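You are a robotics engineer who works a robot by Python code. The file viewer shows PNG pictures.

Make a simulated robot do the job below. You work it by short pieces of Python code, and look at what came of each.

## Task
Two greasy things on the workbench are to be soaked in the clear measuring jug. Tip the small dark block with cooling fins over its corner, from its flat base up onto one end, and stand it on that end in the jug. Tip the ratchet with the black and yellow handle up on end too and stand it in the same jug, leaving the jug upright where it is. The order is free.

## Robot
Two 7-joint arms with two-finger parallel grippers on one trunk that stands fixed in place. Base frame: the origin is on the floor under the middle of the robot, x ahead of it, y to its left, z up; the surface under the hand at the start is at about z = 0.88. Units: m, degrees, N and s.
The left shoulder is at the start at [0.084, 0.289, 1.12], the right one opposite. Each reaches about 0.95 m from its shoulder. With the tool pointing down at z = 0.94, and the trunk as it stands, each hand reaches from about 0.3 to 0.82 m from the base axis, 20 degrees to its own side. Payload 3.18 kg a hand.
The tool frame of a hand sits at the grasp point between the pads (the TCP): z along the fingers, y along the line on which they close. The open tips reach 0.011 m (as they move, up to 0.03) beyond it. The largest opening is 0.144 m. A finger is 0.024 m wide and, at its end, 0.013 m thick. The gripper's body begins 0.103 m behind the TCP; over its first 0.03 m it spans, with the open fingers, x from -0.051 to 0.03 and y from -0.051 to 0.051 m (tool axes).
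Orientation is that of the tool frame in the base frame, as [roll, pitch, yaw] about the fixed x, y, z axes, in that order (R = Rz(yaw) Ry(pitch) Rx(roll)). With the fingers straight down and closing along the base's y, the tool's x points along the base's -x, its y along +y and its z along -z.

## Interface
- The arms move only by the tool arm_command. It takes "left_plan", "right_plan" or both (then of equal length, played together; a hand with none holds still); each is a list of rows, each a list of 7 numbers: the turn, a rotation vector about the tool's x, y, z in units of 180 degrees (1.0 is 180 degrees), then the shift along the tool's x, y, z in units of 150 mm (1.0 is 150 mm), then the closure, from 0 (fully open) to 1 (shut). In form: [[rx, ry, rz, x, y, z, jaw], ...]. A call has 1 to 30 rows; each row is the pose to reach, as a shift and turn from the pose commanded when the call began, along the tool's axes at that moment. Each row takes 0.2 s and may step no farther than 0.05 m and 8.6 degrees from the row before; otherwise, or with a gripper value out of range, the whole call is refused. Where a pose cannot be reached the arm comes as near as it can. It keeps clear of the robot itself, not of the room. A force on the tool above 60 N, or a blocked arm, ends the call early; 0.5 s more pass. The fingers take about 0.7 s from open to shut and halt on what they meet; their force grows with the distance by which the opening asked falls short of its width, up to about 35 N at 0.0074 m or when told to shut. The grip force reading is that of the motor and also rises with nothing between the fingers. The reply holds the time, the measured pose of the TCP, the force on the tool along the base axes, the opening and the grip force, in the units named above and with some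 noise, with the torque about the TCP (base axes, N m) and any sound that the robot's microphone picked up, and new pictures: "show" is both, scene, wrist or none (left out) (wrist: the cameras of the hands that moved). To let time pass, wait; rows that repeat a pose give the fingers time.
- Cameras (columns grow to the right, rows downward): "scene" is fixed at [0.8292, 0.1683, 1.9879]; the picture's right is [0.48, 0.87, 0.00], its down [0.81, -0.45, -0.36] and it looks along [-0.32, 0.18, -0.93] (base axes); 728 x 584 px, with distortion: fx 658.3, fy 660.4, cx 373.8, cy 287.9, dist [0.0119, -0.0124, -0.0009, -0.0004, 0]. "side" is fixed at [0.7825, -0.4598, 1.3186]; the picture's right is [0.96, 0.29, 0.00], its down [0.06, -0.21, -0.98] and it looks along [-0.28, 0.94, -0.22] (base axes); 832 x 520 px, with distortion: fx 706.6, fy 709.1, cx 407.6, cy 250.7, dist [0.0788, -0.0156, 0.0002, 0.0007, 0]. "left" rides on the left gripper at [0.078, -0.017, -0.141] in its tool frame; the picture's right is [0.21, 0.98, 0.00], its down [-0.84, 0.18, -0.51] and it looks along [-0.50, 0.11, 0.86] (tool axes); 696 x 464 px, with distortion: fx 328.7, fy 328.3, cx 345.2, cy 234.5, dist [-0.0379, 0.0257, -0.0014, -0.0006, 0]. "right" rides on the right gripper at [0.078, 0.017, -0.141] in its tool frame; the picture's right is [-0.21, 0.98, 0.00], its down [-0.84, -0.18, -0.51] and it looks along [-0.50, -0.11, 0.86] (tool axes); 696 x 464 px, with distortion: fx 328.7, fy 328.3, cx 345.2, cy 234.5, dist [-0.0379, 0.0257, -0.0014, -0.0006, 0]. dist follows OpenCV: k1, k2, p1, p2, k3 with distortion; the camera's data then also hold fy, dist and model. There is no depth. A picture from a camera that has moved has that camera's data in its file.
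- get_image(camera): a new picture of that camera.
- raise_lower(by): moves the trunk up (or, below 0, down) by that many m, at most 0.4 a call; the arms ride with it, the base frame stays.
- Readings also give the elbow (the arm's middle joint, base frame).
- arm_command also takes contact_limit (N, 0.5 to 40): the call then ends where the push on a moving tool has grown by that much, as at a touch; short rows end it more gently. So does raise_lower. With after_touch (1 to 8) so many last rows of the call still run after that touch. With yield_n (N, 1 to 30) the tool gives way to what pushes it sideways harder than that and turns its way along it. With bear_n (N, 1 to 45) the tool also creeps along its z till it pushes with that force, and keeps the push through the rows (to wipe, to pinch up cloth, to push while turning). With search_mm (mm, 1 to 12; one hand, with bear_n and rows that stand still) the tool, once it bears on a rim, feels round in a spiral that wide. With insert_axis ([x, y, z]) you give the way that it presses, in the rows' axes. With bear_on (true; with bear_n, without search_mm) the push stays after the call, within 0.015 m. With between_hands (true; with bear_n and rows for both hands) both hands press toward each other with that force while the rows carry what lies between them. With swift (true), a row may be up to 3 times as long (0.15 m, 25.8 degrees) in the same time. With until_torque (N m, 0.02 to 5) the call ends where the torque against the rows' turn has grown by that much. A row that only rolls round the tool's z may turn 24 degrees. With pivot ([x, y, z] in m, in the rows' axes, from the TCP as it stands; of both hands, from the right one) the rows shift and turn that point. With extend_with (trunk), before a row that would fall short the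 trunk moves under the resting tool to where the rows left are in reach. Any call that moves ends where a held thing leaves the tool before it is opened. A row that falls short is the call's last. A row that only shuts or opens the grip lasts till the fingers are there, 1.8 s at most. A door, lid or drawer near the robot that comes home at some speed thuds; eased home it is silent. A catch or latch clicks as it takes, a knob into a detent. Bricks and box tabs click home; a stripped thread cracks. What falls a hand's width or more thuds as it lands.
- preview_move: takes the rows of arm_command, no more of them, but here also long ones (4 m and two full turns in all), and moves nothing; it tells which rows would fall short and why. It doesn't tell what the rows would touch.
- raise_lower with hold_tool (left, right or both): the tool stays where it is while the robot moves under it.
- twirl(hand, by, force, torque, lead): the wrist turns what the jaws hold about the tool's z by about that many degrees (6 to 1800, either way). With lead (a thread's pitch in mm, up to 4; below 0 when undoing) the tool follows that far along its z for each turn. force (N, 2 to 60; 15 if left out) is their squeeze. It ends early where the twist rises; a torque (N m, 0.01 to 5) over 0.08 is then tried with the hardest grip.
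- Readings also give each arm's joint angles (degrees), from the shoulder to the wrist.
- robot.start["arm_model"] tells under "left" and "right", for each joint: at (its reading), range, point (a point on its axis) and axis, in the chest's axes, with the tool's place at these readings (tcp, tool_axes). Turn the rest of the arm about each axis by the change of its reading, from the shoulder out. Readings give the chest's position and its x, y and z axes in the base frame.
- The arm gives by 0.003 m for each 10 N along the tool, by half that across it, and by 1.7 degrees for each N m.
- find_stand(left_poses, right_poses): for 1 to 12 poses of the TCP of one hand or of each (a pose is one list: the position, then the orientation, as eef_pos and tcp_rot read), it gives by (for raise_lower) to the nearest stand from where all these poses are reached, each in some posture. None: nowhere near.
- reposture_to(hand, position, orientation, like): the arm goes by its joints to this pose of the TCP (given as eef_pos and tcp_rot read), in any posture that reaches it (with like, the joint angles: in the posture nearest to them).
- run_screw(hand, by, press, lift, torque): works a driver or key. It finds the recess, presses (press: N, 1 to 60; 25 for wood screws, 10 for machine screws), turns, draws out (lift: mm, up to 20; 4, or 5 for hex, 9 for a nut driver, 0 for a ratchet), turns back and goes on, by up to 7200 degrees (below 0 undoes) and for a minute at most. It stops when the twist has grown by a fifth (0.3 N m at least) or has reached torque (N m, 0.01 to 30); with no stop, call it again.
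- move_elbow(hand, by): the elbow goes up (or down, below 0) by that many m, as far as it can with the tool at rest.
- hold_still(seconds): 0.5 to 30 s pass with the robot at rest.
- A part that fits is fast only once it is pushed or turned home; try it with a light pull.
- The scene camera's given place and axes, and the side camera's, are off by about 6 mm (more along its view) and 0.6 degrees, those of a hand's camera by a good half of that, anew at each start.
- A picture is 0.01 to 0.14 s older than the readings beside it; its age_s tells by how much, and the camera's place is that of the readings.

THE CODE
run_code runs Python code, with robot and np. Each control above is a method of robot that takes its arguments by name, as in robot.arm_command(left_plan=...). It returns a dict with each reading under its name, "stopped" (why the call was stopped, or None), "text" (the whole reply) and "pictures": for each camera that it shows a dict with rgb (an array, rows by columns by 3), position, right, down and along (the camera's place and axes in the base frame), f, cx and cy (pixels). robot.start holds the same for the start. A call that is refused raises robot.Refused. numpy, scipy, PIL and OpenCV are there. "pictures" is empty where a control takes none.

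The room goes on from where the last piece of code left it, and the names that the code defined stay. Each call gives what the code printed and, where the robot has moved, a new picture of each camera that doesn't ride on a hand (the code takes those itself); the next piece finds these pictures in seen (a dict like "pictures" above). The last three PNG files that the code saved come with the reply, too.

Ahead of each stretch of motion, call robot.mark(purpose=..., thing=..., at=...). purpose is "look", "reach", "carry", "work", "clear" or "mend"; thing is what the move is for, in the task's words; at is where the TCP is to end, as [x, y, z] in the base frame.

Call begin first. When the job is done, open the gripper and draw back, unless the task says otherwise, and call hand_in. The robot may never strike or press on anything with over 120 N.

Request:
begin()

```text
The code runs in /workdir/runs/start0.
time: 0.0
left_eef_pos: [0.4758, 0.4954, 1.3188]
left_tcp_rot: [-180.0, 0.1, -179.9]
left_wrist_force: [-0.1, -0.5, -1.2]
left_wrist_torque: [0.01, 0.01, -0.03]
left_gripper_width: 0.1442
left_finger_force: 0.1
left_joint angles: [-1.9, 146.7, 20.8, 62.6, -98.5, 147.9, 120.6]
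left_elbow: [0.1733, 0.4793, 1.4138]
right_eef_pos: [0.4193, 0.018, 1.2972]
right_tcp_rot: [180.0, 0.0, 180.0]
right_wrist_force: [0.5, 0.2, -0.3]
right_wrist_torque: [0.02, 0.0, 0.05]
right_gripper_width: 0.1438
right_finger_force: 0.1
right_joint angles: [153.3, 1.7, -93.3, 65.0, -93.2, 140.9, -163.5]
right_elbow: [0.3007, -0.2695, 1.4134]
trunk travel left (down, up): [-0.203, 0.167]
chest position: [0.064, -0.0003, 1.1233]
chest axes: [[0.9867, 0.0, -0.1625], [0.0, 1.0, 0.0], [0.1625, 0.0, 0.9867]]
at 0 s; pictures: scene, side
```

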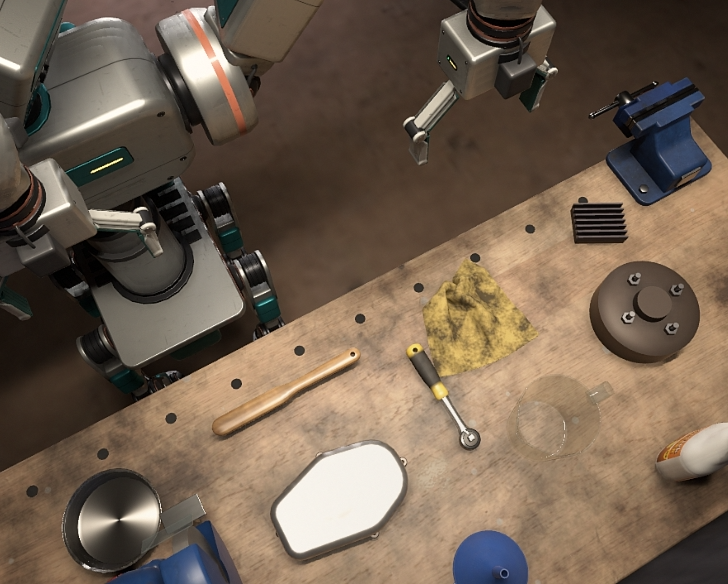

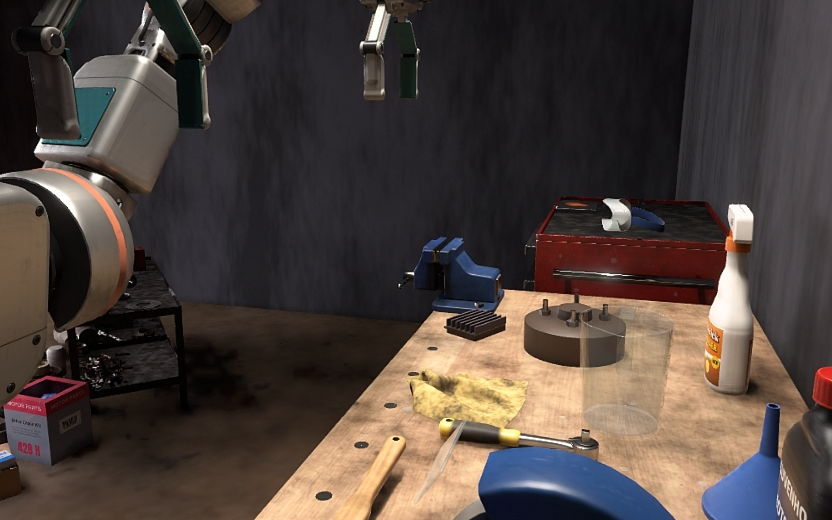

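```python
import cv2, json
from PIL import Image
print(robot.start.keys())
print(robot.start["arm_model"])
P={}
for c in ["scene","side","left","right"]:
    r=robot.get_image(camera=c)
    p=r["pictures"][c]
    P[c]=p
    print(c,{k:v for k,v in p.items() if k!='rgb'})
    Image.fromarray(p['rgb']).save(f"{c}0.png")
print(r["text"])
```

```text
dict_keys(['stopped', 'text', 'time', 'left_eef_pos', 'left_tcp_rot', 'left_wrist_force', 'left_wrist_torque', 'left_gripper_width', 'left_finger_force', 'left_joint angles', 'left_elbow', 'right_eef_pos', 'right_tcp_rot', 'right_wrist_force', 'right_wrist_torque', 'right_gripper_width', 'right_finger_force', 'right_joint angles', 'right_elbow', 'trunk travel left (down, up)', 'chest position', 'chest axes', 'pictures', 'arm_model'])
{'left': {'at': [-1.92, 146.67, 20.84, 62.57, -98.49, 147.92, 120.58], 'range': [[-66.0, 170.0], [-23.0, 147.0], [-147.0, 147.0], [2.0, 144.0], [-164.0, 164.0], [-164.0, 164.0], [-172.0, 172.0]], 'point': [[0.02, 0.2156, 0.0], [0.02, 0.2886, 0.0], [0.0231, 0.3486, 0.0912], [0.0596, 0.4793, 0.3091], [0.138, 0.4977, 0.3869], [0.3317, 0.4952, 0.5081], [0.3407, 0.4952, 0.4538]], 'axis': [[0.0, -1.0, 0.0], [0.9994, 0.0, -0.0335], [-0.028, -0.5494, -0.8351], [0.3383, 0.7809, -0.5251], [-0.8478, 0.0107, -0.5302], [-0.8171, 0.4404, 0.372], [-0.1628, 0.0002, 0.9867]], 'slides': [False, False, False, False, False, False, False], 'tcp': [0.3726, 0.4952, 0.2604], 'tool_axes': [[-0.9867, -0.0004, -0.1628], [-0.0003, 1.0, -0.0003], [0.1628, -0.0002, -0.9867]]}, 'right': {'at': [153.35, 1.68, -93.33, 65.03, -93.19, 140.88, -163.54], 'range': [[-66.0, 170.0], [-23.0, 147.0], [-147.0, 147.0], [2.0, 144.0], [-164.0, 164.0], [-164.0, 164.0], [-172.0, 172.0]], 'point': [[0.02, -0.2156, 0.0], [0.02, -0.2886, 0.0], [0.069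, -0.2918, 0.0976], [0.1853, -0.268, 0.3252], [0.2238, -0.1861, 0.3911], [0.2805, 0.0178, 0.4772], [0.2895, 0.0178, 0.4229]], 'axis': [[0.0, -1.0, 0.0], [0.8937, 0.0, -0.4486], [0.4484, -0.0292, 0.8934], [-0.8915, 0.0581, 0.4494], [0.2482, 0.8923, 0.3771], [-0.1607, 0.8306, -0.5332], [0.1625, 0.0002, -0.9867]], 'slides': [False, False, False, False, False, False, False], 'tcp': [0.3213, 0.0178, 0.2295], 'tool_axes': [[-0.9867, 0.0002, -0.1625], [0.0001, 1.0, 0.0002], [0.1625, 0.0002, -0.9867]]}}
scene {'position': array([0.8292, 0.1683, 1.9879]), 'right': array([0.4846, 0.8748, 0.    ]), 'down': array([ 0.8148, -0.4513, -0.3639]), 'along': array([-0.3183,  0.1763, -0.9314]), 'f': 658.3, 'cx': 373.8, 'cy': 287.9, 'fy': 660.4, 'dist': array([ 0.0119, -0.0124, -0.0009, -0.0004,  0.    ]), 'model': 'radial', 'age_s': 0.118}
side {'position': array([ 0.7825, -0.4598,  1.3186]), 'right': array([0.9578, 0.2873, 0.    ]), 'down': array([ 0.0623, -0.2076, -0.9762]), 'along': array([-0.2805,  0.9351, -0.2167]), 'f': 706.6, 'cx': 407.6, 'cy': 250.7, 'fy': 709.1, 'dist': array([ 0.0788, -0.0156,  0.0002,  0.0007,  0.    ]), 'model': 'radial', 'age_s': 0.117}
left {'position': array([0.3976, 0.4776, 1.4613]), 'right': array([-0.2093,  0.9778, -0.0011]), 'down': array([0.8421, 0.1808, 0.5081]), 'along': array([ 0.497 ,  0.1054, -0.8613]), 'f': 328.7, 'cx': 345.2, 'cy': 234.5, 'fy': 328.3, 'dist': array([-0.0379,  0.0257, -0.0014, -0.0006,  0.    ]), 'model': 'radial', 'age_s': 0.124}
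right {'position': array([0.3407, 0.034 , 1.4386]), 'right': array([ 0.2103,  0.9776, -0.0014]), 'down': array([ 0.8423, -0.1805,  0.5078]), 'along': array([ 0.4962, -0.1079, -0.8615]), 'f': 328.7, 'cx': 345.2, 'cy': 234.5, 'fy': 328.3, 'dist': array([-0.0379,  0.0257, -0.0014, -0.0006,  0.    ]), 'model': 'radial', 'age_s': 0.116}
taken
at 0 s; pictures: side0.png, left0.png, right0.png
```

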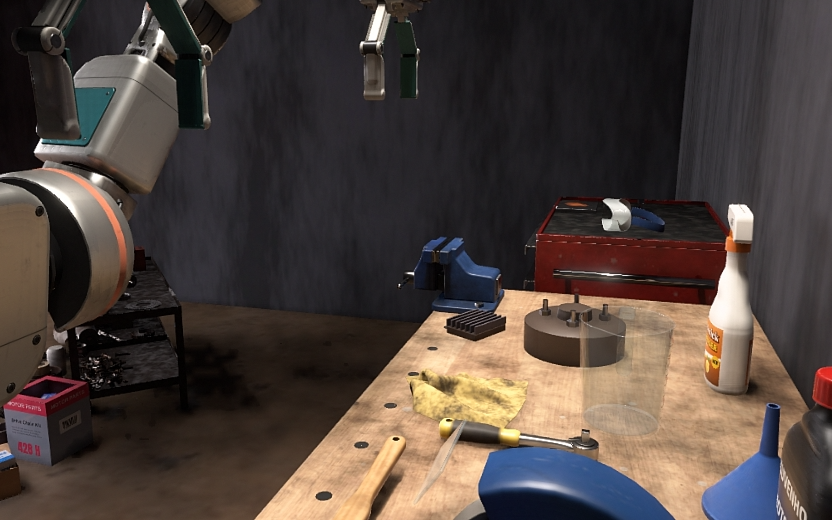

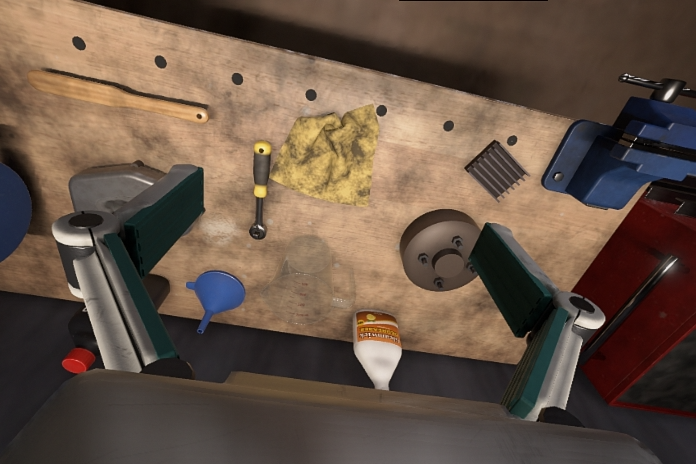

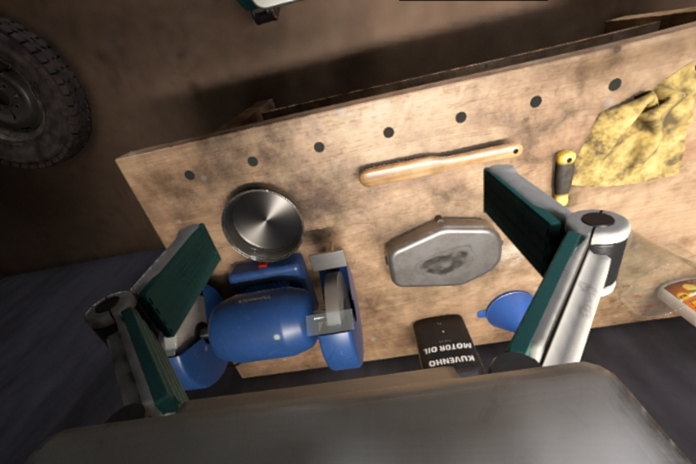

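```python
from scipy.spatial.transform import Rotation as Rot
def K(p): return np.array([[p['f'],0,p['cx']],[0,p.get('fy',p['f']),p['cy']],[0,0,1.]])
def RC(p):
    M=np.array([p['right'],p['down'],p['along']],float)
    U,S,Vt=np.linalg.svd(M); return U@Vt
def ray(p,uv):
    x=cv2.undistortPoints(np.array([[uv]],float),K(p),np.array(p['dist'],float))[0,0]
    d=RC(p).T@np.array([x[0],x[1],1.]); return np.array(p['position'],float),d/np.linalg.norm(d)
def onz(p,uv,z):
    o,d=ray(p,uv); return o+d*(z-o[2])/d[2]
def proj(p,X):
    X=np.atleast_2d(np.array(X,float))
    Xc=(X-np.array(p['position']))@RC(p).T
    return cv2.projectPoints(Xc,np.zeros(3),np.zeros(3),K(p),np.array(p['dist'],float))[0][:,0]
def tri(obs):
    A=np.zeros((3,3));b=np.zeros(3)
    for p,uv in obs:
        o,d=ray(p,uv);M=np.eye(3)-np.outer(d,d);A+=M;b+=M@o
    X=np.linalg.solve(A,b)
    return X,[np.round(proj(p,X)[0]-uv,1) for p,uv in obs]
def crop(p,box,s,name,pts=None,lines=None,gamma=1.0,grid=10):
    x0,y0,x1,y1=box
    im=p['rgb'][y0:y1,x0:x1]
    if gamma!=1: im=(255*(im/255.)**gamma).astype(np.uint8)
    im=cv2.resize(im,None,fx=s,fy=s,interpolation=cv2.INTER_CUBIC).copy()
    T=lambda u,v:(int(round((u-x0+.5)*s-.5)),int(round((v-y0+.5)*s-.5)))
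    if grid:
      for u in range((x0//grid+1)*grid,x1,grid):
        cv2.line(im,(T(u,0)[0],0),(T(u,0)[0],6),(0,255,255),1); 
        if u%(2*grid)==0: cv2.putText(im,str(u),(T(u,0)[0]-12,18),0,.4,(0,255,255),1)
      for v in range((y0//grid+1)*grid,y1,grid):
        cv2.line(im,(0,T(0,v)[1]),(6,T(0,v)[1]),(0,255,255),1); 
        if v%(2*grid)==0: cv2.putText(im,str(v),(8,T(0,v)[1]+4),0,.4,(0,255,255),1)
    if pts is not None:
        for u,v in pts: cv2.circle(im,T(u,v),2,(255,0,0),-1)
    if lines is not None:
        for L in lines:
            for a,b in zip(L[:-1],L[1:]): cv2.line(im,T(*a),T(*b),(0,255,0),1,cv2.LINE_AA)
    Image.fromarray(im).save(name)
crop(P['scene'],(555,185,645,260),10,'a.png',gamma=.6)
crop(P['side'],(430,295,520,355),10,'b.png',gamma=.6)
crop(P['left'],(450,125,545,215),10,'c.png',gamma=.6)
```

```text
at 0 s; pictures: a.png, b.png, c.png
```

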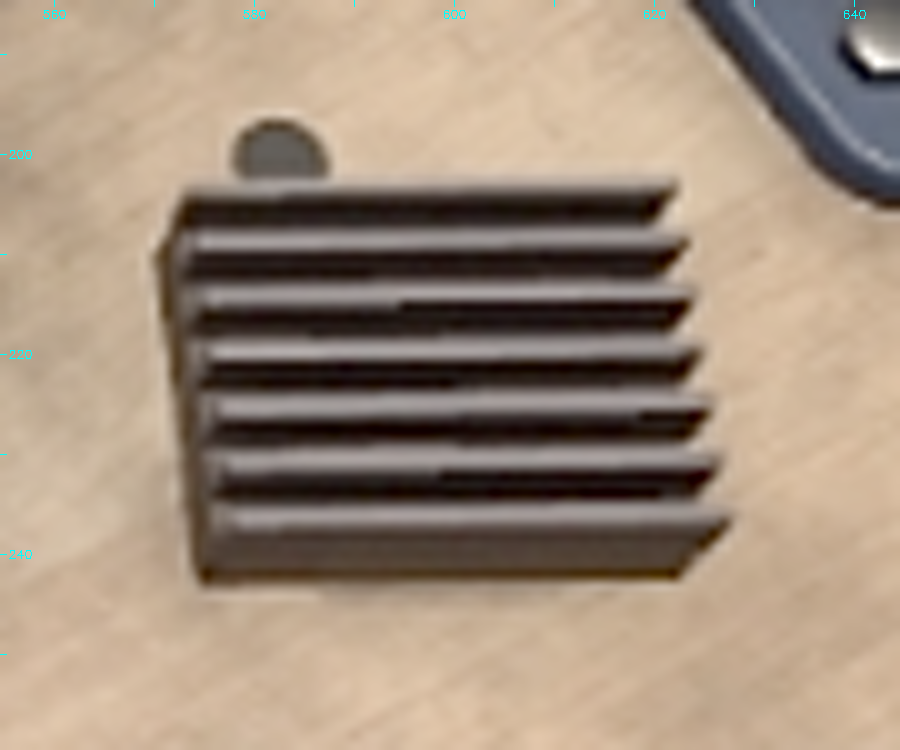

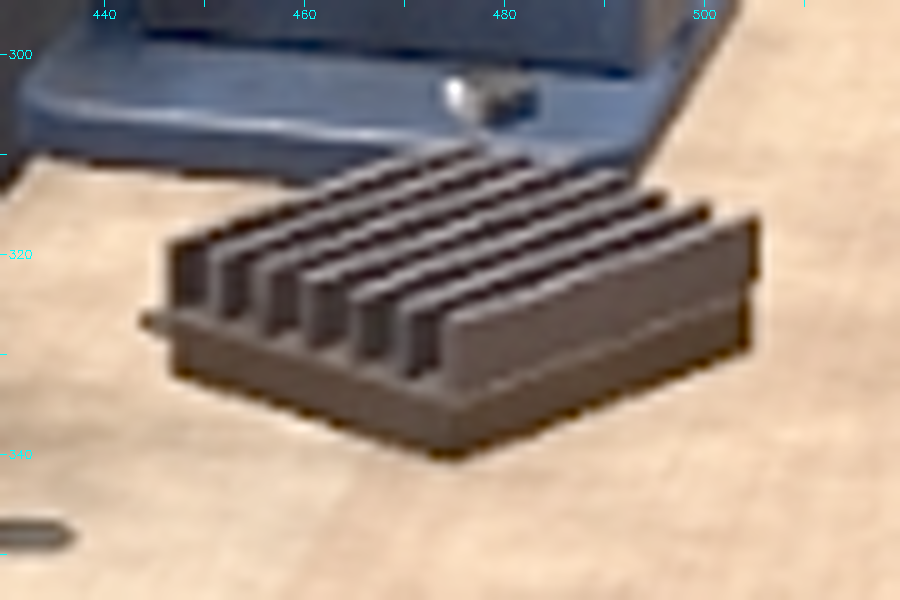

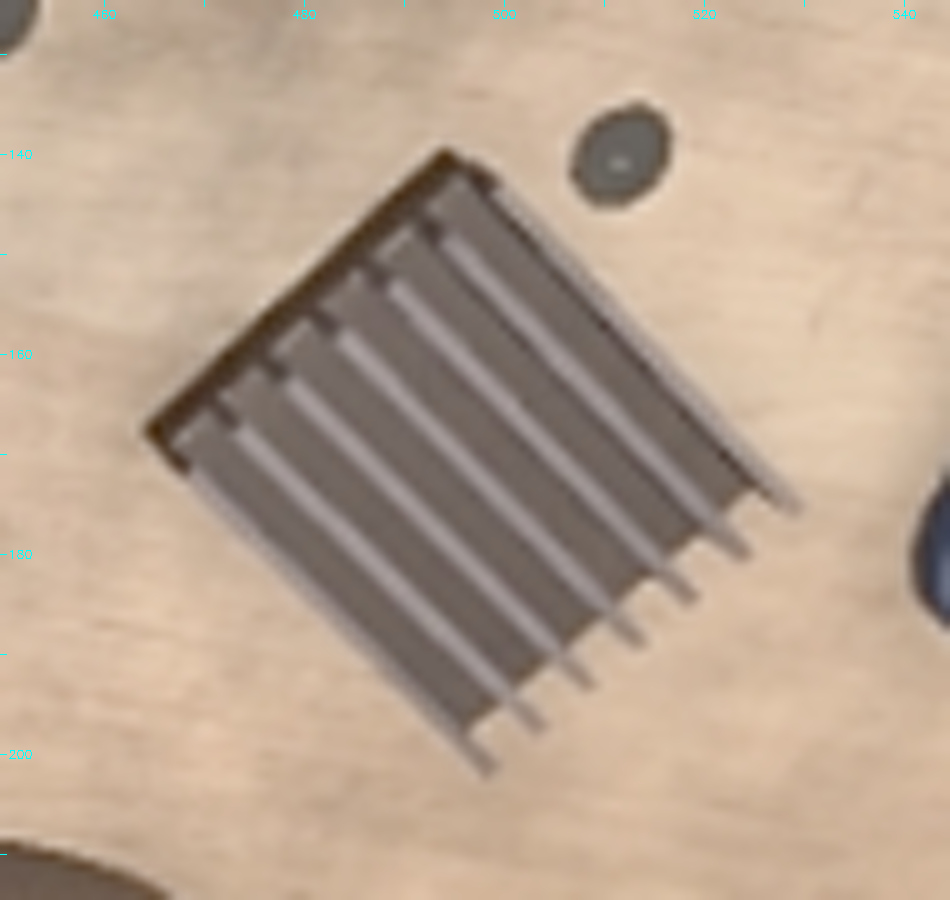

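```python
def blob(p,uv,r=9):
    u,v=int(round(uv[0])),int(round(uv[1]))
    g=p['rgb'][v-r:v+r+1,u-r:u+r+1].astype(float)[...,0]
    lo=np.percentile(g,3);hi=np.median(np.r_[g[0],g[-1],g[:,0],g[:,-1]])
    m=(g<(lo+hi)/2).astype(np.uint8)
    n,l=cv2.connectedComponents(m)
    k=l[r,r] if l[r,r]>0 else np.argmax(np.bincount(l[l>0]))
    from scipy.ndimage import binary_fill_holes, binary_dilation
    mm=binary_fill_holes(l==k); md=binary_dilation(mm)
    w=np.clip((hi-g)/(hi-lo),0,1)*md; w[cv2.erode(mm.astype(np.uint8),np.ones((3,3)))>0]=1
    yy,xx=np.mgrid[-r:r+1,-r:r+1]
    return np.array([u+(w*xx).sum()/w.sum(),v+(w*yy).sum()/w.sum()])
H={'scene':{0:(32,491),1:(103,454),2:(171,418),3:(236,384),4:(299,351),5:(360,319),6:(419,288),7:(475,258),8:(530,229)},
'left':{3:(79,43),4:(161,62),5:(237,79),6:(311,95),7:(382,110),8:(448,126),9:(512,140)},
'right':{-1:(189,175),0:(252,161),1:(319,147),2:(389,132),3:(461,117),4:(536,101),5:(615,85)},
'side':{}}
for c in H:
    for k in H[c]:
        H[c][k]=blob(P[c],H[c][k]); print(c,k,H[c][k].round(1),onz(P[c],H[c][k],.88).round(4))
for uv in [(323,496),(361,445),(390,405),(413,374),(432,348)]:
    b=blob(P['side'],uv,11);print(b,onz(P['side'],b,.88).round(4))
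crop(P['scene'],(495,360,625,475),7,'a.png')
crop(P['side'],(560,290,700,450),6,'b.png')
crop(P['left'],(250,220,370,335),8,'c.png')
```

```text
scene 0 [ 31.8 491. ] [ 0.4903 -0.2728  0.88  ]
scene 1 [102.4 453.6] [ 0.4896 -0.153   0.88  ]
scene 2 [170.6 417.9] [ 0.4897 -0.0328  0.88  ]
scene 3 [236.  383.4] [0.4893 0.0873 0.88  ]
scene 4 [299.  350.2] [0.4891 0.2078 0.88  ]
scene 5 [359.7 318.3] [0.4889 0.3282 0.88  ]
scene 6 [418.3 287.3] [0.4884 0.449  0.88  ]
scene 7 [474.8 257.4] [0.488  0.5696 0.88  ]
scene 8 [529.7 228.5] [0.4879 0.6908 0.88  ]
left 3 [78.5 42.9] [0.4846 0.0757 0.88  ]
left 4 [160.2  61.5] [0.484  0.1964 0.88  ]
left 5 [236.9  78.5] [0.4837 0.3166 0.88  ]
left 6 [310.7  94.5] [0.483  0.4371 0.88  ]
left 7 [381.1 110.2] [0.4825 0.5571 0.88  ]
left 8 [448.2 125.5] [0.4821 0.6768 0.88  ]
left 9 [511.6 140.1] [0.4816 0.7963 0.88  ]
right -1 [189.4 174.9] [ 0.4826 -0.2833  0.88  ]
right 0 [252.2 160.9] [ 0.4823 -0.1636  0.88  ]
right 1 [318.7 146.8] [ 0.4829 -0.0435  0.88  ]
right 2 [388.2 132. ] [0.483  0.0762 0.88  ]
right 3 [460.5 116.9] [0.4834 0.1959 0.88  ]
right 4 [535.4 101.2] [0.4836 0.3154 0.88  ]
right 5 [614.6  84.2] [0.4839 0.435  0.88  ]
[323.47114351 495.47226506] [0.4859 0.2019 0.88  ]
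[360.96760171 444.55618438] [0.4854 0.3226 0.88  ]
[390.04434406 405.04879756] [0.4849 0.4441 0.88  ]
[412.86712778 373.49836185] [0.4836 0.566  0.88  ]
[432.02241129 348.09266261] [0.4836 0.6868 0.88  ]
at 0 s; pictures: a.png, b.png, c.png
```

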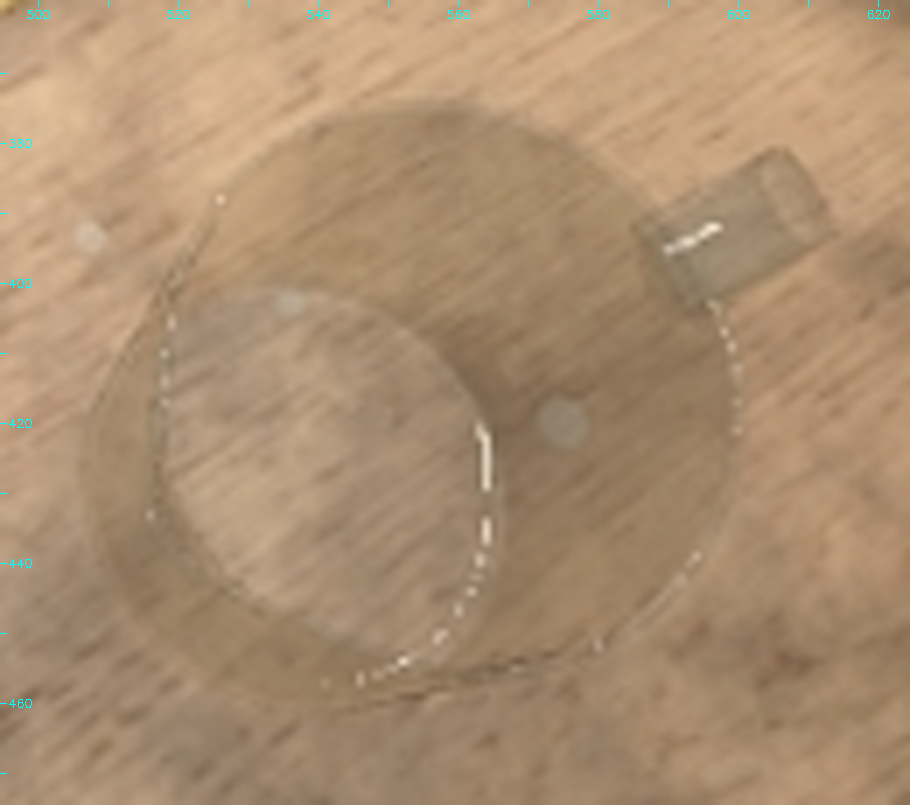

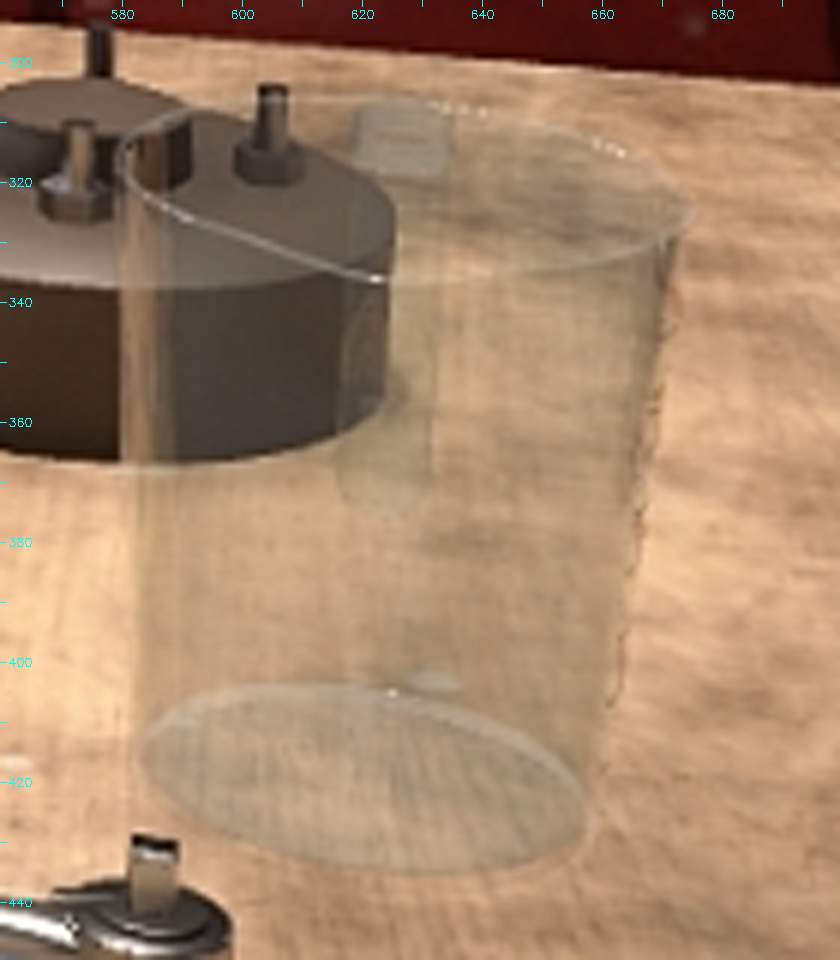

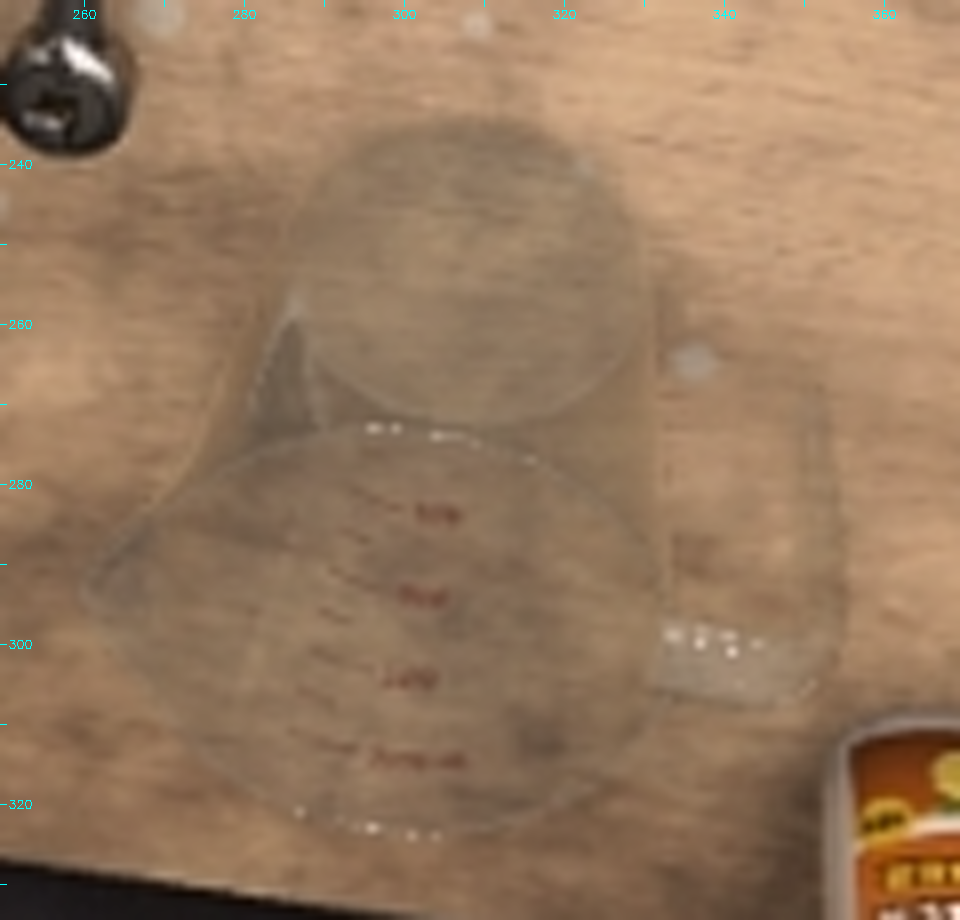

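```python
crop(P['scene'],(390,330,500,460),7,'a.png',gamma=.8)
crop(P['side'],(425,400,615,475),6,'b.png',gamma=.8)
crop(P['left'],(225,130,300,250),8,'c.png',gamma=.7)
```

```text
at 0 s; pictures: a.png, b.png, c.png
```

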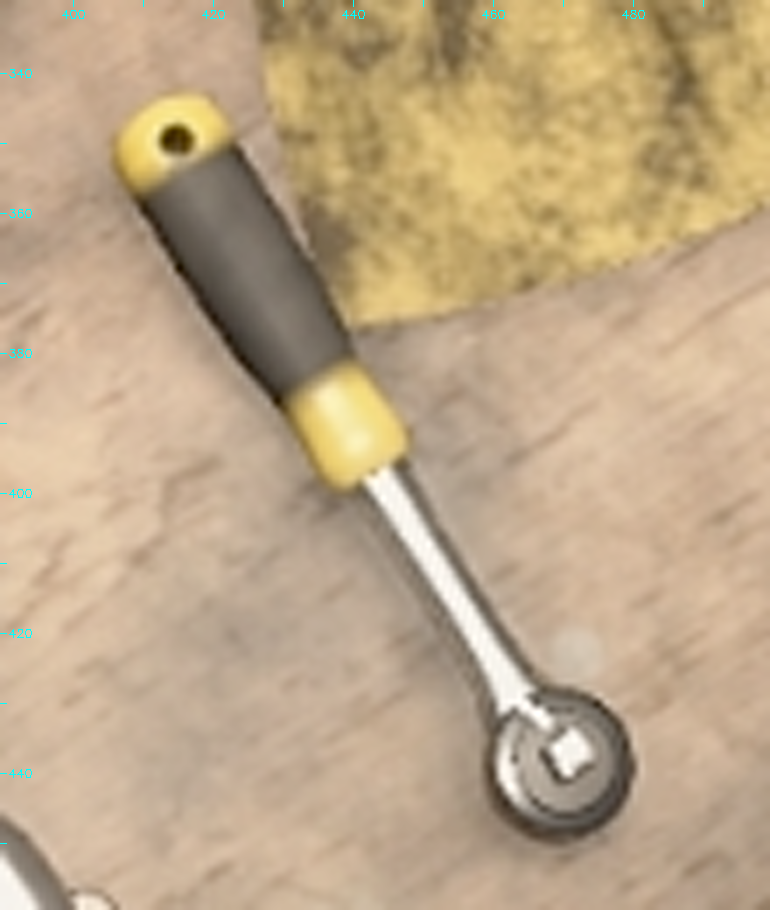

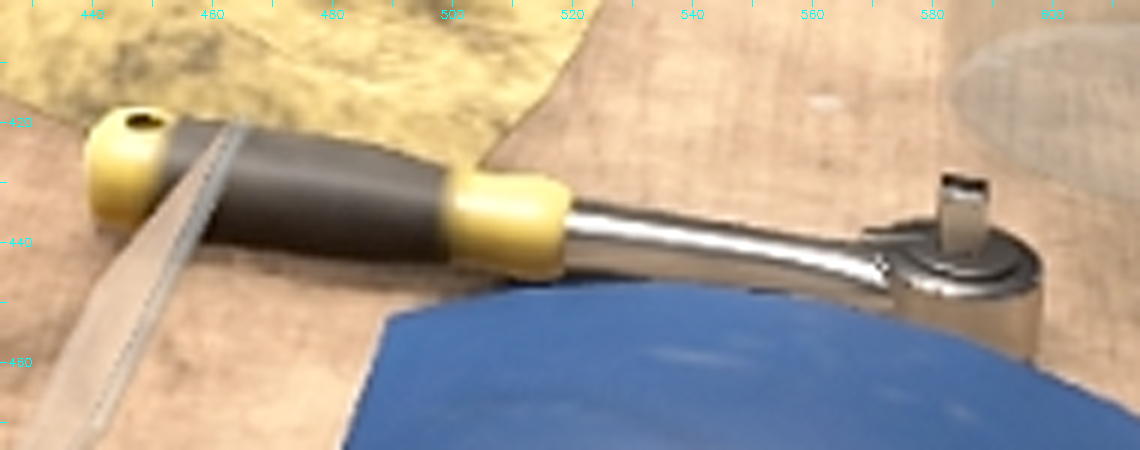

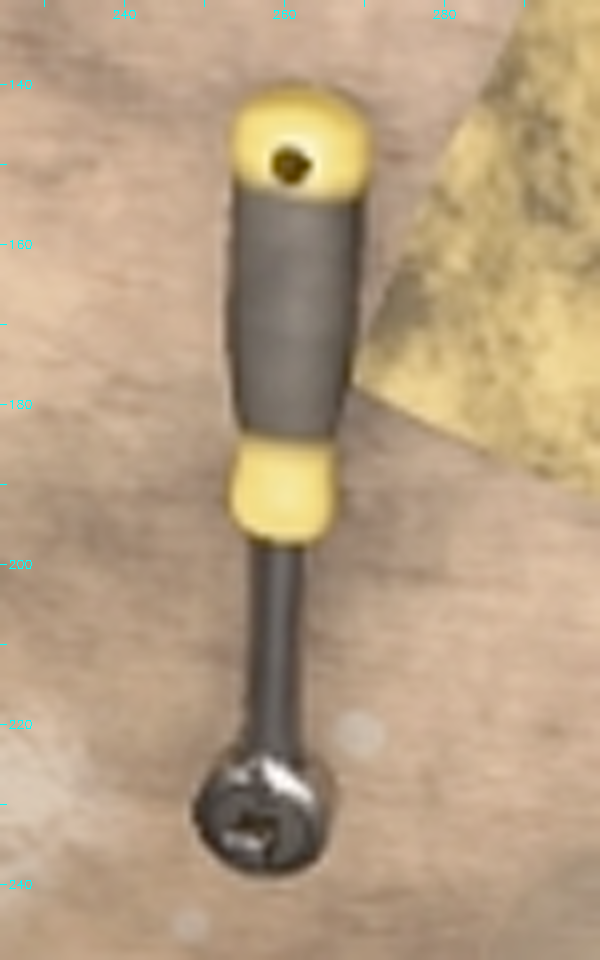

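```python
crop(P['scene'],(390,0,580,175),5,'a.png',gamma=.8)
crop(P['side'],(340,0,450,115),8,'b.png',gamma=.7)
crop(P['side'],(0,0,240,160),4,'c.png',gamma=.7)
```

```text
at 0 s; pictures: a.png, b.png, c.png
```

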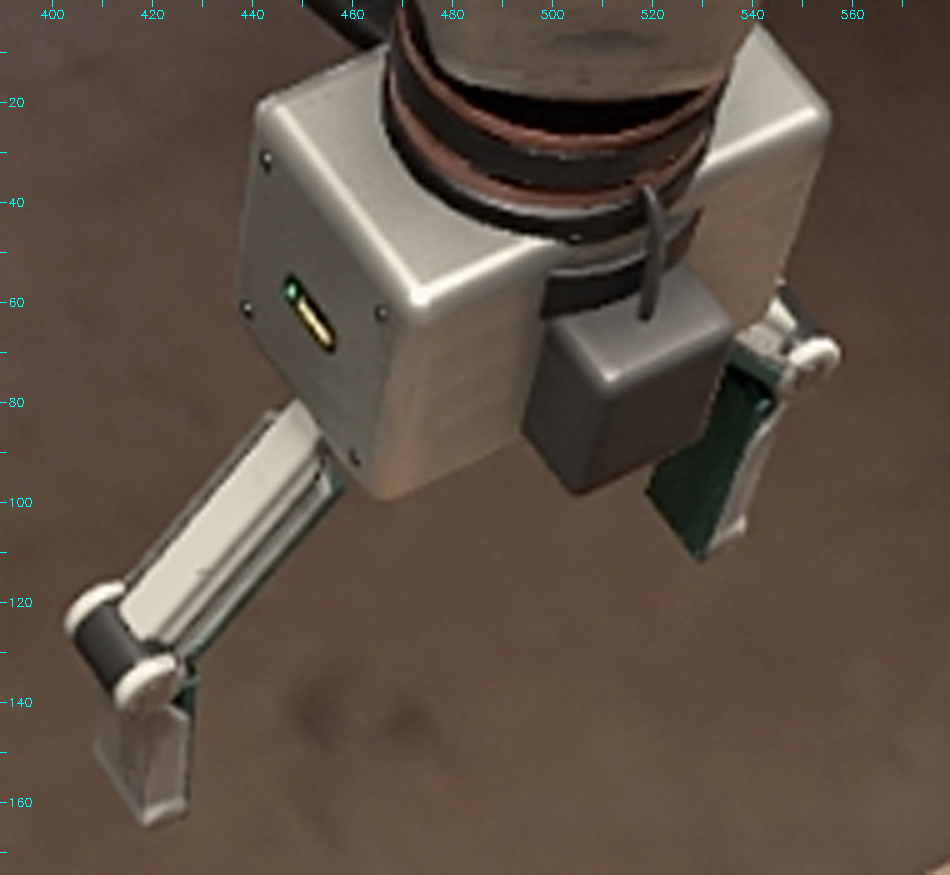

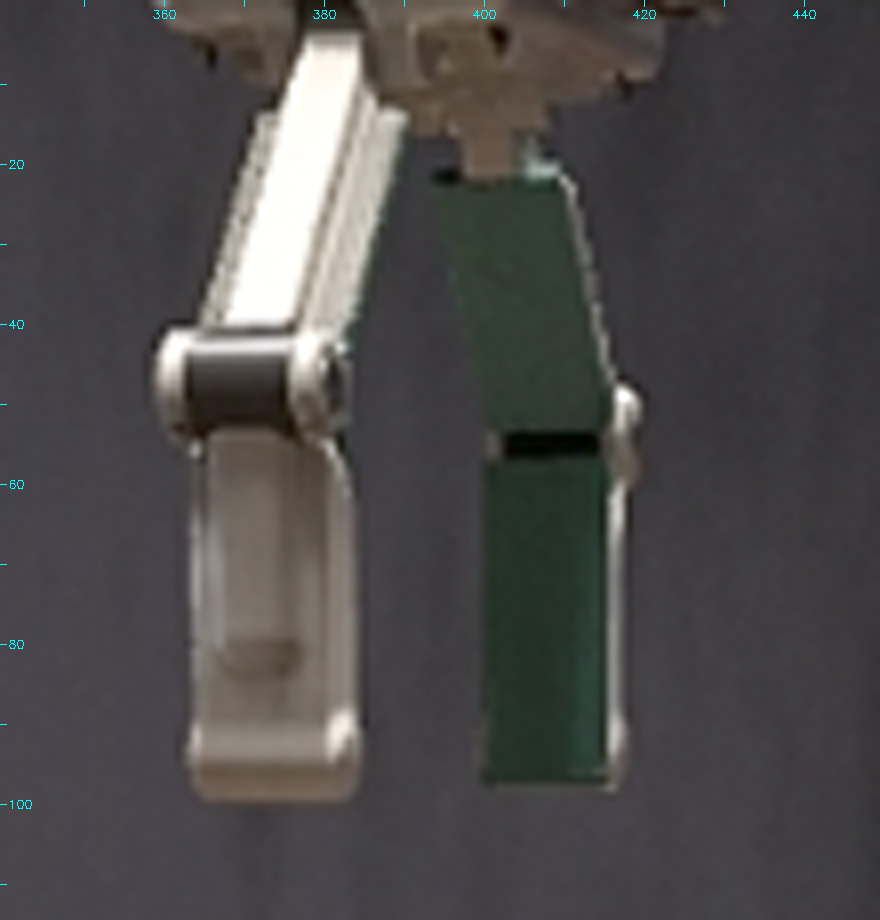

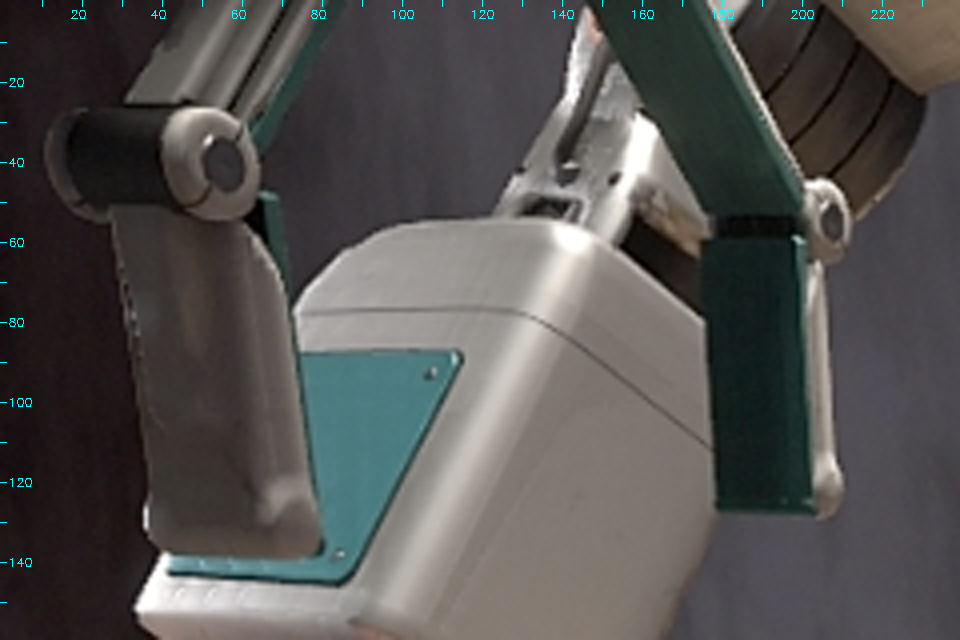

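```python
from scipy.optimize import least_squares
crop(P['left'],(40,150,230,300),5,'a.png',gamma=.6)
crop(P['left'],(450,205,620,355),5,'b.png',gamma=.6)
def pose(r,h): return np.array(r[h+'_eef_pos'],float),Rot.from_euler('xyz',r[h+'_tcp_rot'],degrees=True).as_matrix()
pl,Rl=pose(robot.start,'left');pr,Rr=pose(robot.start,'right')
for sy in(-1,1):
  for sx in (-1,1):
    X=pl+Rl@[sx*.011,sy*.072,.011]
    print(sx,sy,[proj(P[c],X)[0].round(1) for c in('left','scene','side')], proj(P['side'],pr+Rr@[sx*.011,sy*.072,.011]).round(1))
```

```text
-1 -1 [array([208.3, 210.5]), array([421.8, 164.9]), array([384.8, 101.4])] [[ 80.9 140. ]]
1 -1 [array([208.4, 171. ]), array([412.5, 151.1]), array([368.7, 101.3])] [[ 53.4 139.1]]
-1 1 [array([467.1, 257.8]), array([522.3, 115.5]), array([415.6, 100.3])] [[201.5 130.3]]
1 1 [array([483.1, 224.6]), array([512.5, 102.6]), array([401.4, 100.2])] [[179.3 129.7]]
at 0 s; pictures: a.png, b.png
```

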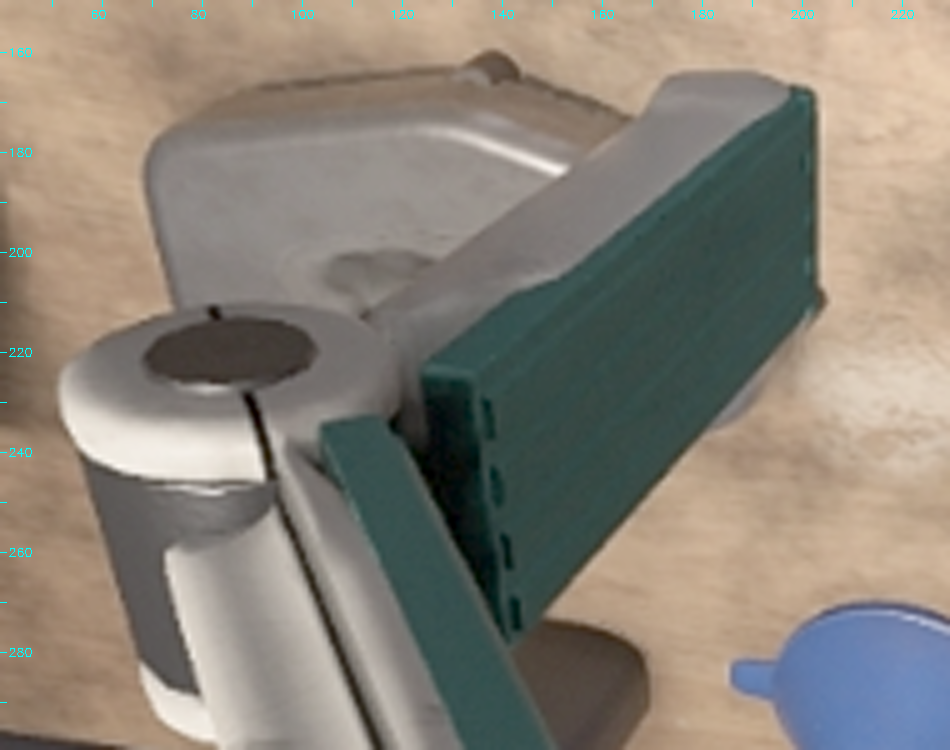

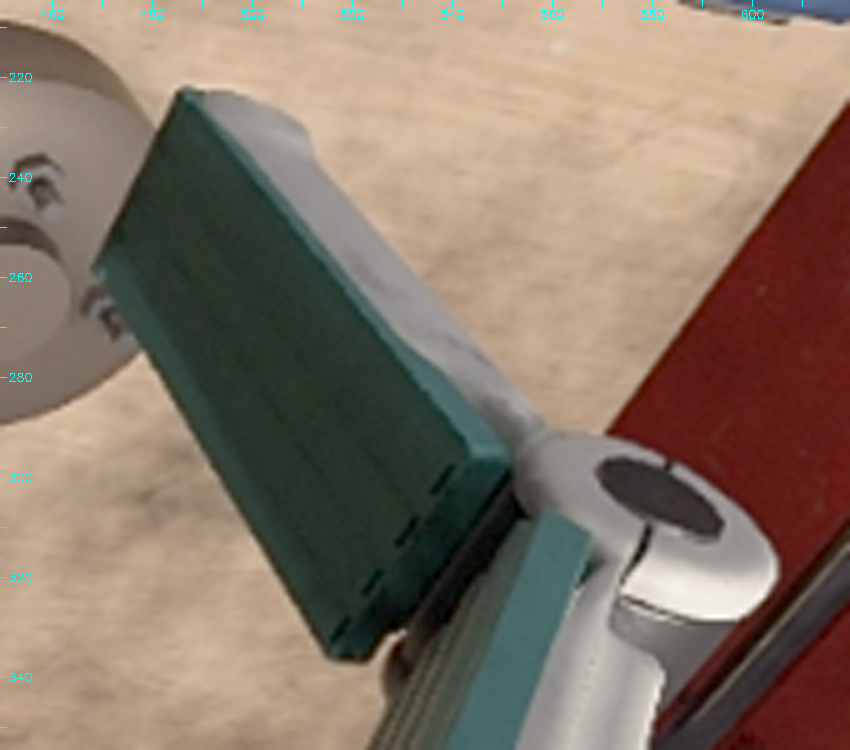

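```python
H['side']={4:np.array([323.5,495.5]),5:np.array([361,444.6]),6:np.array([390,405.05]),7:np.array([412.9,373.5]),8:np.array([432,348.1])}
Hs={c:{(k+1 if c=='right' else k):v for k,v in H[c].items()} for c in H}
def corr(p,d):
    q=dict(p);R=RC(p);R2=Rot.from_rotvec(d[:3]).as_matrix()@R
    q['position']=np.array(p['position'])+R.T@d[3:];q['right'],q['down'],q['along']=R2;return q
cams=['scene','side','left','right']
BO={'scene':{'A':(573.05,203.05),'B':(622.6,202.4),'C':(627.8,236.5),'D':(576.7,237.7),'a':(570,210),'d':(574.5,243),'c':(622.5,242.2)},
'side':{'A':(446.2,318.5),'a':(446.7,332.1),'D':(474.7,326.7),'d':(474.5,340.8),'C':(505.5,316),'c':(504.7,329.3)},
'left':{'a':(494.2,139.2),'d':(463.7,167.5),'A':(499.2,142.3),'D':(467.5,172),'B':(530.1,175.3),'C':(498.1,202.5)}}
def bc(b,zt,k):
    x,y,yaw,L,W,Hh=b;e=np.array([np.cos(yaw),np.sin(yaw),0]);w=np.array([np.sin(yaw),-np.cos(yaw),0])
    s={'a':(-1,-1),'b':(1,-1),'c':(1,1),'d':(-1,1)}[k.lower()]
    return np.array([x,y,zt+(Hh if k.isupper() else 0)])+s[0]*L/2*e+s[1]*W/2*w
FO=[('left','l',-1,-1,(203.5,210.5)),('left','l',1,-1,(202.5,167.3)),('left','l',-1,1,(467.6,258.3)),('left','l',1,1,(485.5,222.3)),
('scene','l',1,1,(518.6,98)),('scene','l',-1,1,(529.6,112)),('side','l',1,1,(399.9,97.4)),('side','l',-1,1,(415.3,97.4)),('side','r',1,1,(178.9,127.6)),('side','r',-1,1,(202,128.2))]
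PT={'hole':{'scene':(414.8,349.4),'side':(448.6,419.7),'left':(260.7,150),'right':(571,159.5)},'sq':{'scene':(471,436.9),'side':(585.5,429.6),'left':(255.5,234.5)}}
def res(x,show=False):
    C={c:corr(P[c],x[6*i:6*i+6]) for i,c in enumerate(cams)}
    zt,hx,hy,ha,hs=x[24:29];b=x[29:35];fw,fz=x[35:37];pts=x[37:].reshape(-1,3)
    r=[]
    for c in cams:
        for k,uv in Hs[c].items():
            r+=list((proj(C[c],[hx+k*hs*np.sin(ha),hy+k*hs*np.cos(ha),zt])[0]-uv)/.25)
    for c in BO:
        for k,uv in BO[c].items(): r+=list((proj(C[c],bc(b,zt,k))[0]-uv)/.5)
    for c,h,sx,sy,uv in FO:
        p_,R_=(pl,Rl) if h=='l' else (pr,Rr)
        r+=list((proj(C[c],p_+R_@[sx*fw,sy*.072,fz])[0]-uv)/(1.5 if c=='left' else .8))
    for i,k in enumerate(PT):
        for c,uv in PT[k].items(): r+=list((proj(C[c],pts[i])[0]-uv)/.7)
    if show: print(np.round(r,1))
    for i,c in enumerate(cams):
        s=1 if i<2 else .6
        r+=list(x[6*i:6*i+3]/np.radians(.45*s))+list(x[6*i+3:6*i+6]/(np.array([.005,.005,.008])*s))
    r+=[(zt-.88)/.005,(fw-.012)/.001,(fz-.0105)/.001]
    return np.array(r)
x0=np.r_[np.zeros(24),.88,.484,-.28,0,.12,.54,.78,1.05,.09,.07,.025,.012,.011,.56,.38,.9,.75,.38,.91]
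s=least_squares(res,x0,x_scale=.01);x=s.x;res(x,True)
cov=np.linalg.inv(s.jac.T@s.jac);sd=np.sqrt(np.diag(cov))
D={c:x[6*i:6*i+6] for i,c in enumerate(cams)}
for c in cams: print(c,np.degrees(D[c][:3]).round(2),D[c][3:].round(4))
print(x[24:].round(4));print(sd[24:].round(4))
C={c:corr(P[c],D[c]) for c in cams};zt=x[24];blk=x[29:35]
```

```text
[ 0.1 -0.2  0.5  0.5 -0.3 -0.2  0.  -0.  -0.4 -0.  -0.3 -0.3 -0.4  0.1
  0.1  0.1 -0.5 -0.   0.4  0.4  0.  -0.4 -0.2 -0.1  0.8  0.2  0.1 -1.
  0.4 -0.4 -0.2 -0.  -0.  -0.4 -0.7 -0.1 -0.5  0.1 -0.1  0.2  0.8  0.3
 -0.3 -0.4  0.5  0.6 -0.2  0.1  0.   0.2 -0.  -0.1  0.4 -0.2  0.2 -0.1
  0.8  0.2 -0.6  0.3  0.1 -0.1  2.5 -1.3 -0.8 -0.2 -1.1  0.5  0.7  0.9
 -0.1  0.6 -1.2  0.1  0.   1.   0.   0.5 -0.2  0.2  0.8  0.1 -1.  -0.9
 -0.7 -0.5  1.   0.8  0.8  0.3 -0.6  0.2  0.4 -0.9  0.3  0.2  0.7  0.3
 -0.3 -0.3 -0.7 -0.4  0.3  0.2 -0.1  0.1  0.  -0.2 -0.2 -0.3 -0.6 -0.1
  0.2 -0.3  0.5 -0.3 -0.3 -0.8  0.8  0.3 -1.7  0.1  0.2 -0.3 -1.3  0.9
 -0.1  2.6]
scene [-0.02  0.37 -0.17] [-0.0023  0.0025  0.0048]
side [ 0.18 -0.06 -0.35] [-0.0011  0.0005 -0.0014]
left [ 0.06 -0.01 -0.22] [0.0009 0.0007 0.0026]
right [-0.02 -0.13  0.1 ] [0.0015 0.001  0.0008]
[ 8.7800e-01  4.8520e-01 -2.8190e-01 -3.0000e-04  1.2010e-01  5.4110e-01
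  7.8970e-01  1.0731e+00  8.9900e-02  6.9000e-02  2.6100e-02  1.1700e-02
  1.0300e-02  5.8700e-01  3.7170e-01  9.0150e-01  7.5790e-01  3.7550e-01
  9.0890e-01]
[0.0018 0.0019 0.002  0.0019 0.0003 0.0013 0.0013 0.0048 0.0006 0.0005
 0.0005 0.0003 0.0009 0.0014 0.001  0.0019 0.0017 0.0011 0.0021]
at 0 s; pictures: none, as the robot has not moved
```

```python
def U(box,s,L): return [(box[0]+(a+.5)/s-.5,box[1]+(b+.5)/s-.5) for a,b in L]
rim={'scene':U((495,360),7,[(410,98),(300,125),(220,200),(560,140),(715,305),(740,400),(737,470),(697,558),(600,648)]),
'side':U((560,290),6,[(115,160),(300,95),(450,103),(610,148),(693,205),(640,252),(150,203)]),
'left':U((250,220),8,[(390,428),(530,460),(660,580),(590,785),(420,835),(300,812),(240,460)])}
bot={'scene':U((495,360),7,[(78,470),(290,285),(503,480),(300,710),(130,630),(430,335)]),
'side':U((560,290),6,[(135,750),(350,682),(592,805),(430,873),(250,845),(500,720)]),
'left':U((250,220),8,[(465,115),(645,260),(480,425),(285,270),(340,160),(590,160)])}
def circ(c,n=360):
    t=np.linspace(0,2*np.pi,n);return np.c_[c[0]+c[3]*np.cos(t),c[1]+c[3]*np.sin(t),np.full(n,c[2])]
def dpoly(q,uv):
    a=q[:-1];b=q[1:];ab=b-a;t=np.clip(((uv-a)*ab).sum(1)/(ab*ab).sum(1),0,1);return np.linalg.norm(a+ab*t[:,None]-uv,axis=1).min()
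def fitc(obs,c0,CC=None):
    CC=CC or C
    f=lambda c:[dpoly(proj(CC[k],circ(c)),np.array(uv)) for k in obs for uv in obs[k]]
    s=least_squares(f,c0,x_scale=.01);return s.x,np.round(s.fun,1)
jr,e=fitc(rim,[.78,.5,1.02,.06]);print(jr,e)
jb,e=fitc(bot,[.78,.5,.88,.05]);print(jb,e)
for c,box,s_,n in[('scene',(495,360,625,475),7,'a'),('side',(560,290,700,450),6,'b'),('left',(250,220,370,335),8,'c')]:
    crop(P[c],box,s_,n+'.png',lines=[proj(C[c],circ(jr,60)),proj(C[c],circ(jb,60))])
for n,uv,z in [('butt',(150,103),.892),('hl',(215,318),.892),('hr',(310,262),.892),('neck',(378,472),.891),('headc',(560,765),.895),('headtip',(595,832),.89),('headl',(495,800),.89),('headr',(628,728),.89),('buttl',(118,172),.892),('buttr',(222,110),.892),('rag1',(350,330),.88),('rag2',(285,170),.88),('rag3',(258,30),.88),('rag4',(700,240),.88)]:
    print(n,onz(C['scene'],U((390,330),7,[uv])[0],z).round(4))
print('bottle top',tri([(C['side'],(741,206)),(C['left'],(384,400))]))
print('bottle base',onz(C['side'],(726,386),zt),onz(C['scene'],(675,462),zt))
print('drum hub',tri([(C['side'],(575,307)),(C['scene'],(654,302)),(C['left'],(449,266))]))
print('vise top',tri([(C['side'],(445,240)),(C['scene'],(690,84))]))
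print('vise base', [onz(C['scene'],uv,zt+.01).round(3) for uv in [(606,156),(640,205),(711,170)]])
print('vise handle', tri([(C['side'],(400,286)),(C['scene'],(591,116)),(C['left'],(622,77))]))
print('vise jaw', tri([(C['side'],(422,251)),(C['scene'],(627,110))]), tri([(C['side'],(452,254)),(C['scene'],(638,130))]))
print('funnel',tri([(C['side'],(773,405)),(C['scene'],(504,573)),(C['left'],(200,331))]))
```

```text
[0.79996732 0.48197764 1.02148684 0.05952579] [0.6 0.7 0.5 0.6 0.3 0.1 0.3 0.5 0.2 0.1 0.5 0.6 0.5 0.8 0.4 0.1 0.2 0.1
 0.2 0.4 0.2 0.4 0.3]
[0.7990852  0.48158535 0.88100339 0.04960725] [0.9 0.3 0.2 0.4 1.6 0.9 0.9 0.2 0.1 0.8 0.4 0.1 0.7 0.3 0.6 1.2 0.8 0.8]
butt [0.5739 0.3716 0.892 ]
hl [0.628  0.3583 0.892 ]
hr [0.6273 0.3854 0.892 ]
neck [0.679  0.3734 0.891 ]
headc [0.7587 0.3741 0.895 ]
headtip [0.7753 0.374  0.89  ]
headl [0.7578 0.3576 0.89  ]
headr [0.7589 0.3935 0.89  ]
buttl [0.5852 0.356  0.892 ]
buttr [0.584  0.3861 0.892 ]
rag1 [0.6444 0.3876 0.88  ]
rag2 [0.6022 0.3944 0.88  ]
rag3 [0.5679 0.4069 0.88  ]
rag4 [0.6669 0.4742 0.88  ]
bottle top (array([0.93725914, 0.66182454, 1.12969464]), [array([-11.3,  13.4]), array([-0.3, 15. ])])
bottle base [0.95101956 0.64837871 0.87795061] [0.95090547 0.64933313 0.87795061]
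drum hub (array([0.72132847, 0.74981421, 0.95137608]), [array([-0.3,  0.1]), array([ 0.3, -0.1]), array([-0.2,  0.1])])
vise top (array([0.42022295, 1.04243574, 0.99413649]), [array([0.2, 0. ]), array([-0.1, -0.1])])
vise base [array([0.431, 0.889, 0.888]), array([0.548, 0.881, 0.888]), array([0.554, 1.045, 0.888])]
vise handle (array([0.35839092, 0.89366357, 0.92346457]), [array([-0.8,  0. ]), array([0.1, 0.4]), array([0.1, 0.7])])
vise jaw (array([0.40766376, 0.90651025, 0.99712268]), [array([1.7, 0.4]), array([-1.3, -1.5])]) (array([0.46285084, 0.89629327, 0.99914135]), [array([-3.3, -0.9]), array([2.5, 3.1])])
funnel (array([0.94142177, 0.29939689, 1.00142715]), [array([-0.5,  0.2]), array([0.3, 0.1]), array([-0.1,  0.1])])
at 0 s; pictures: a.png, b.png, c.png
```

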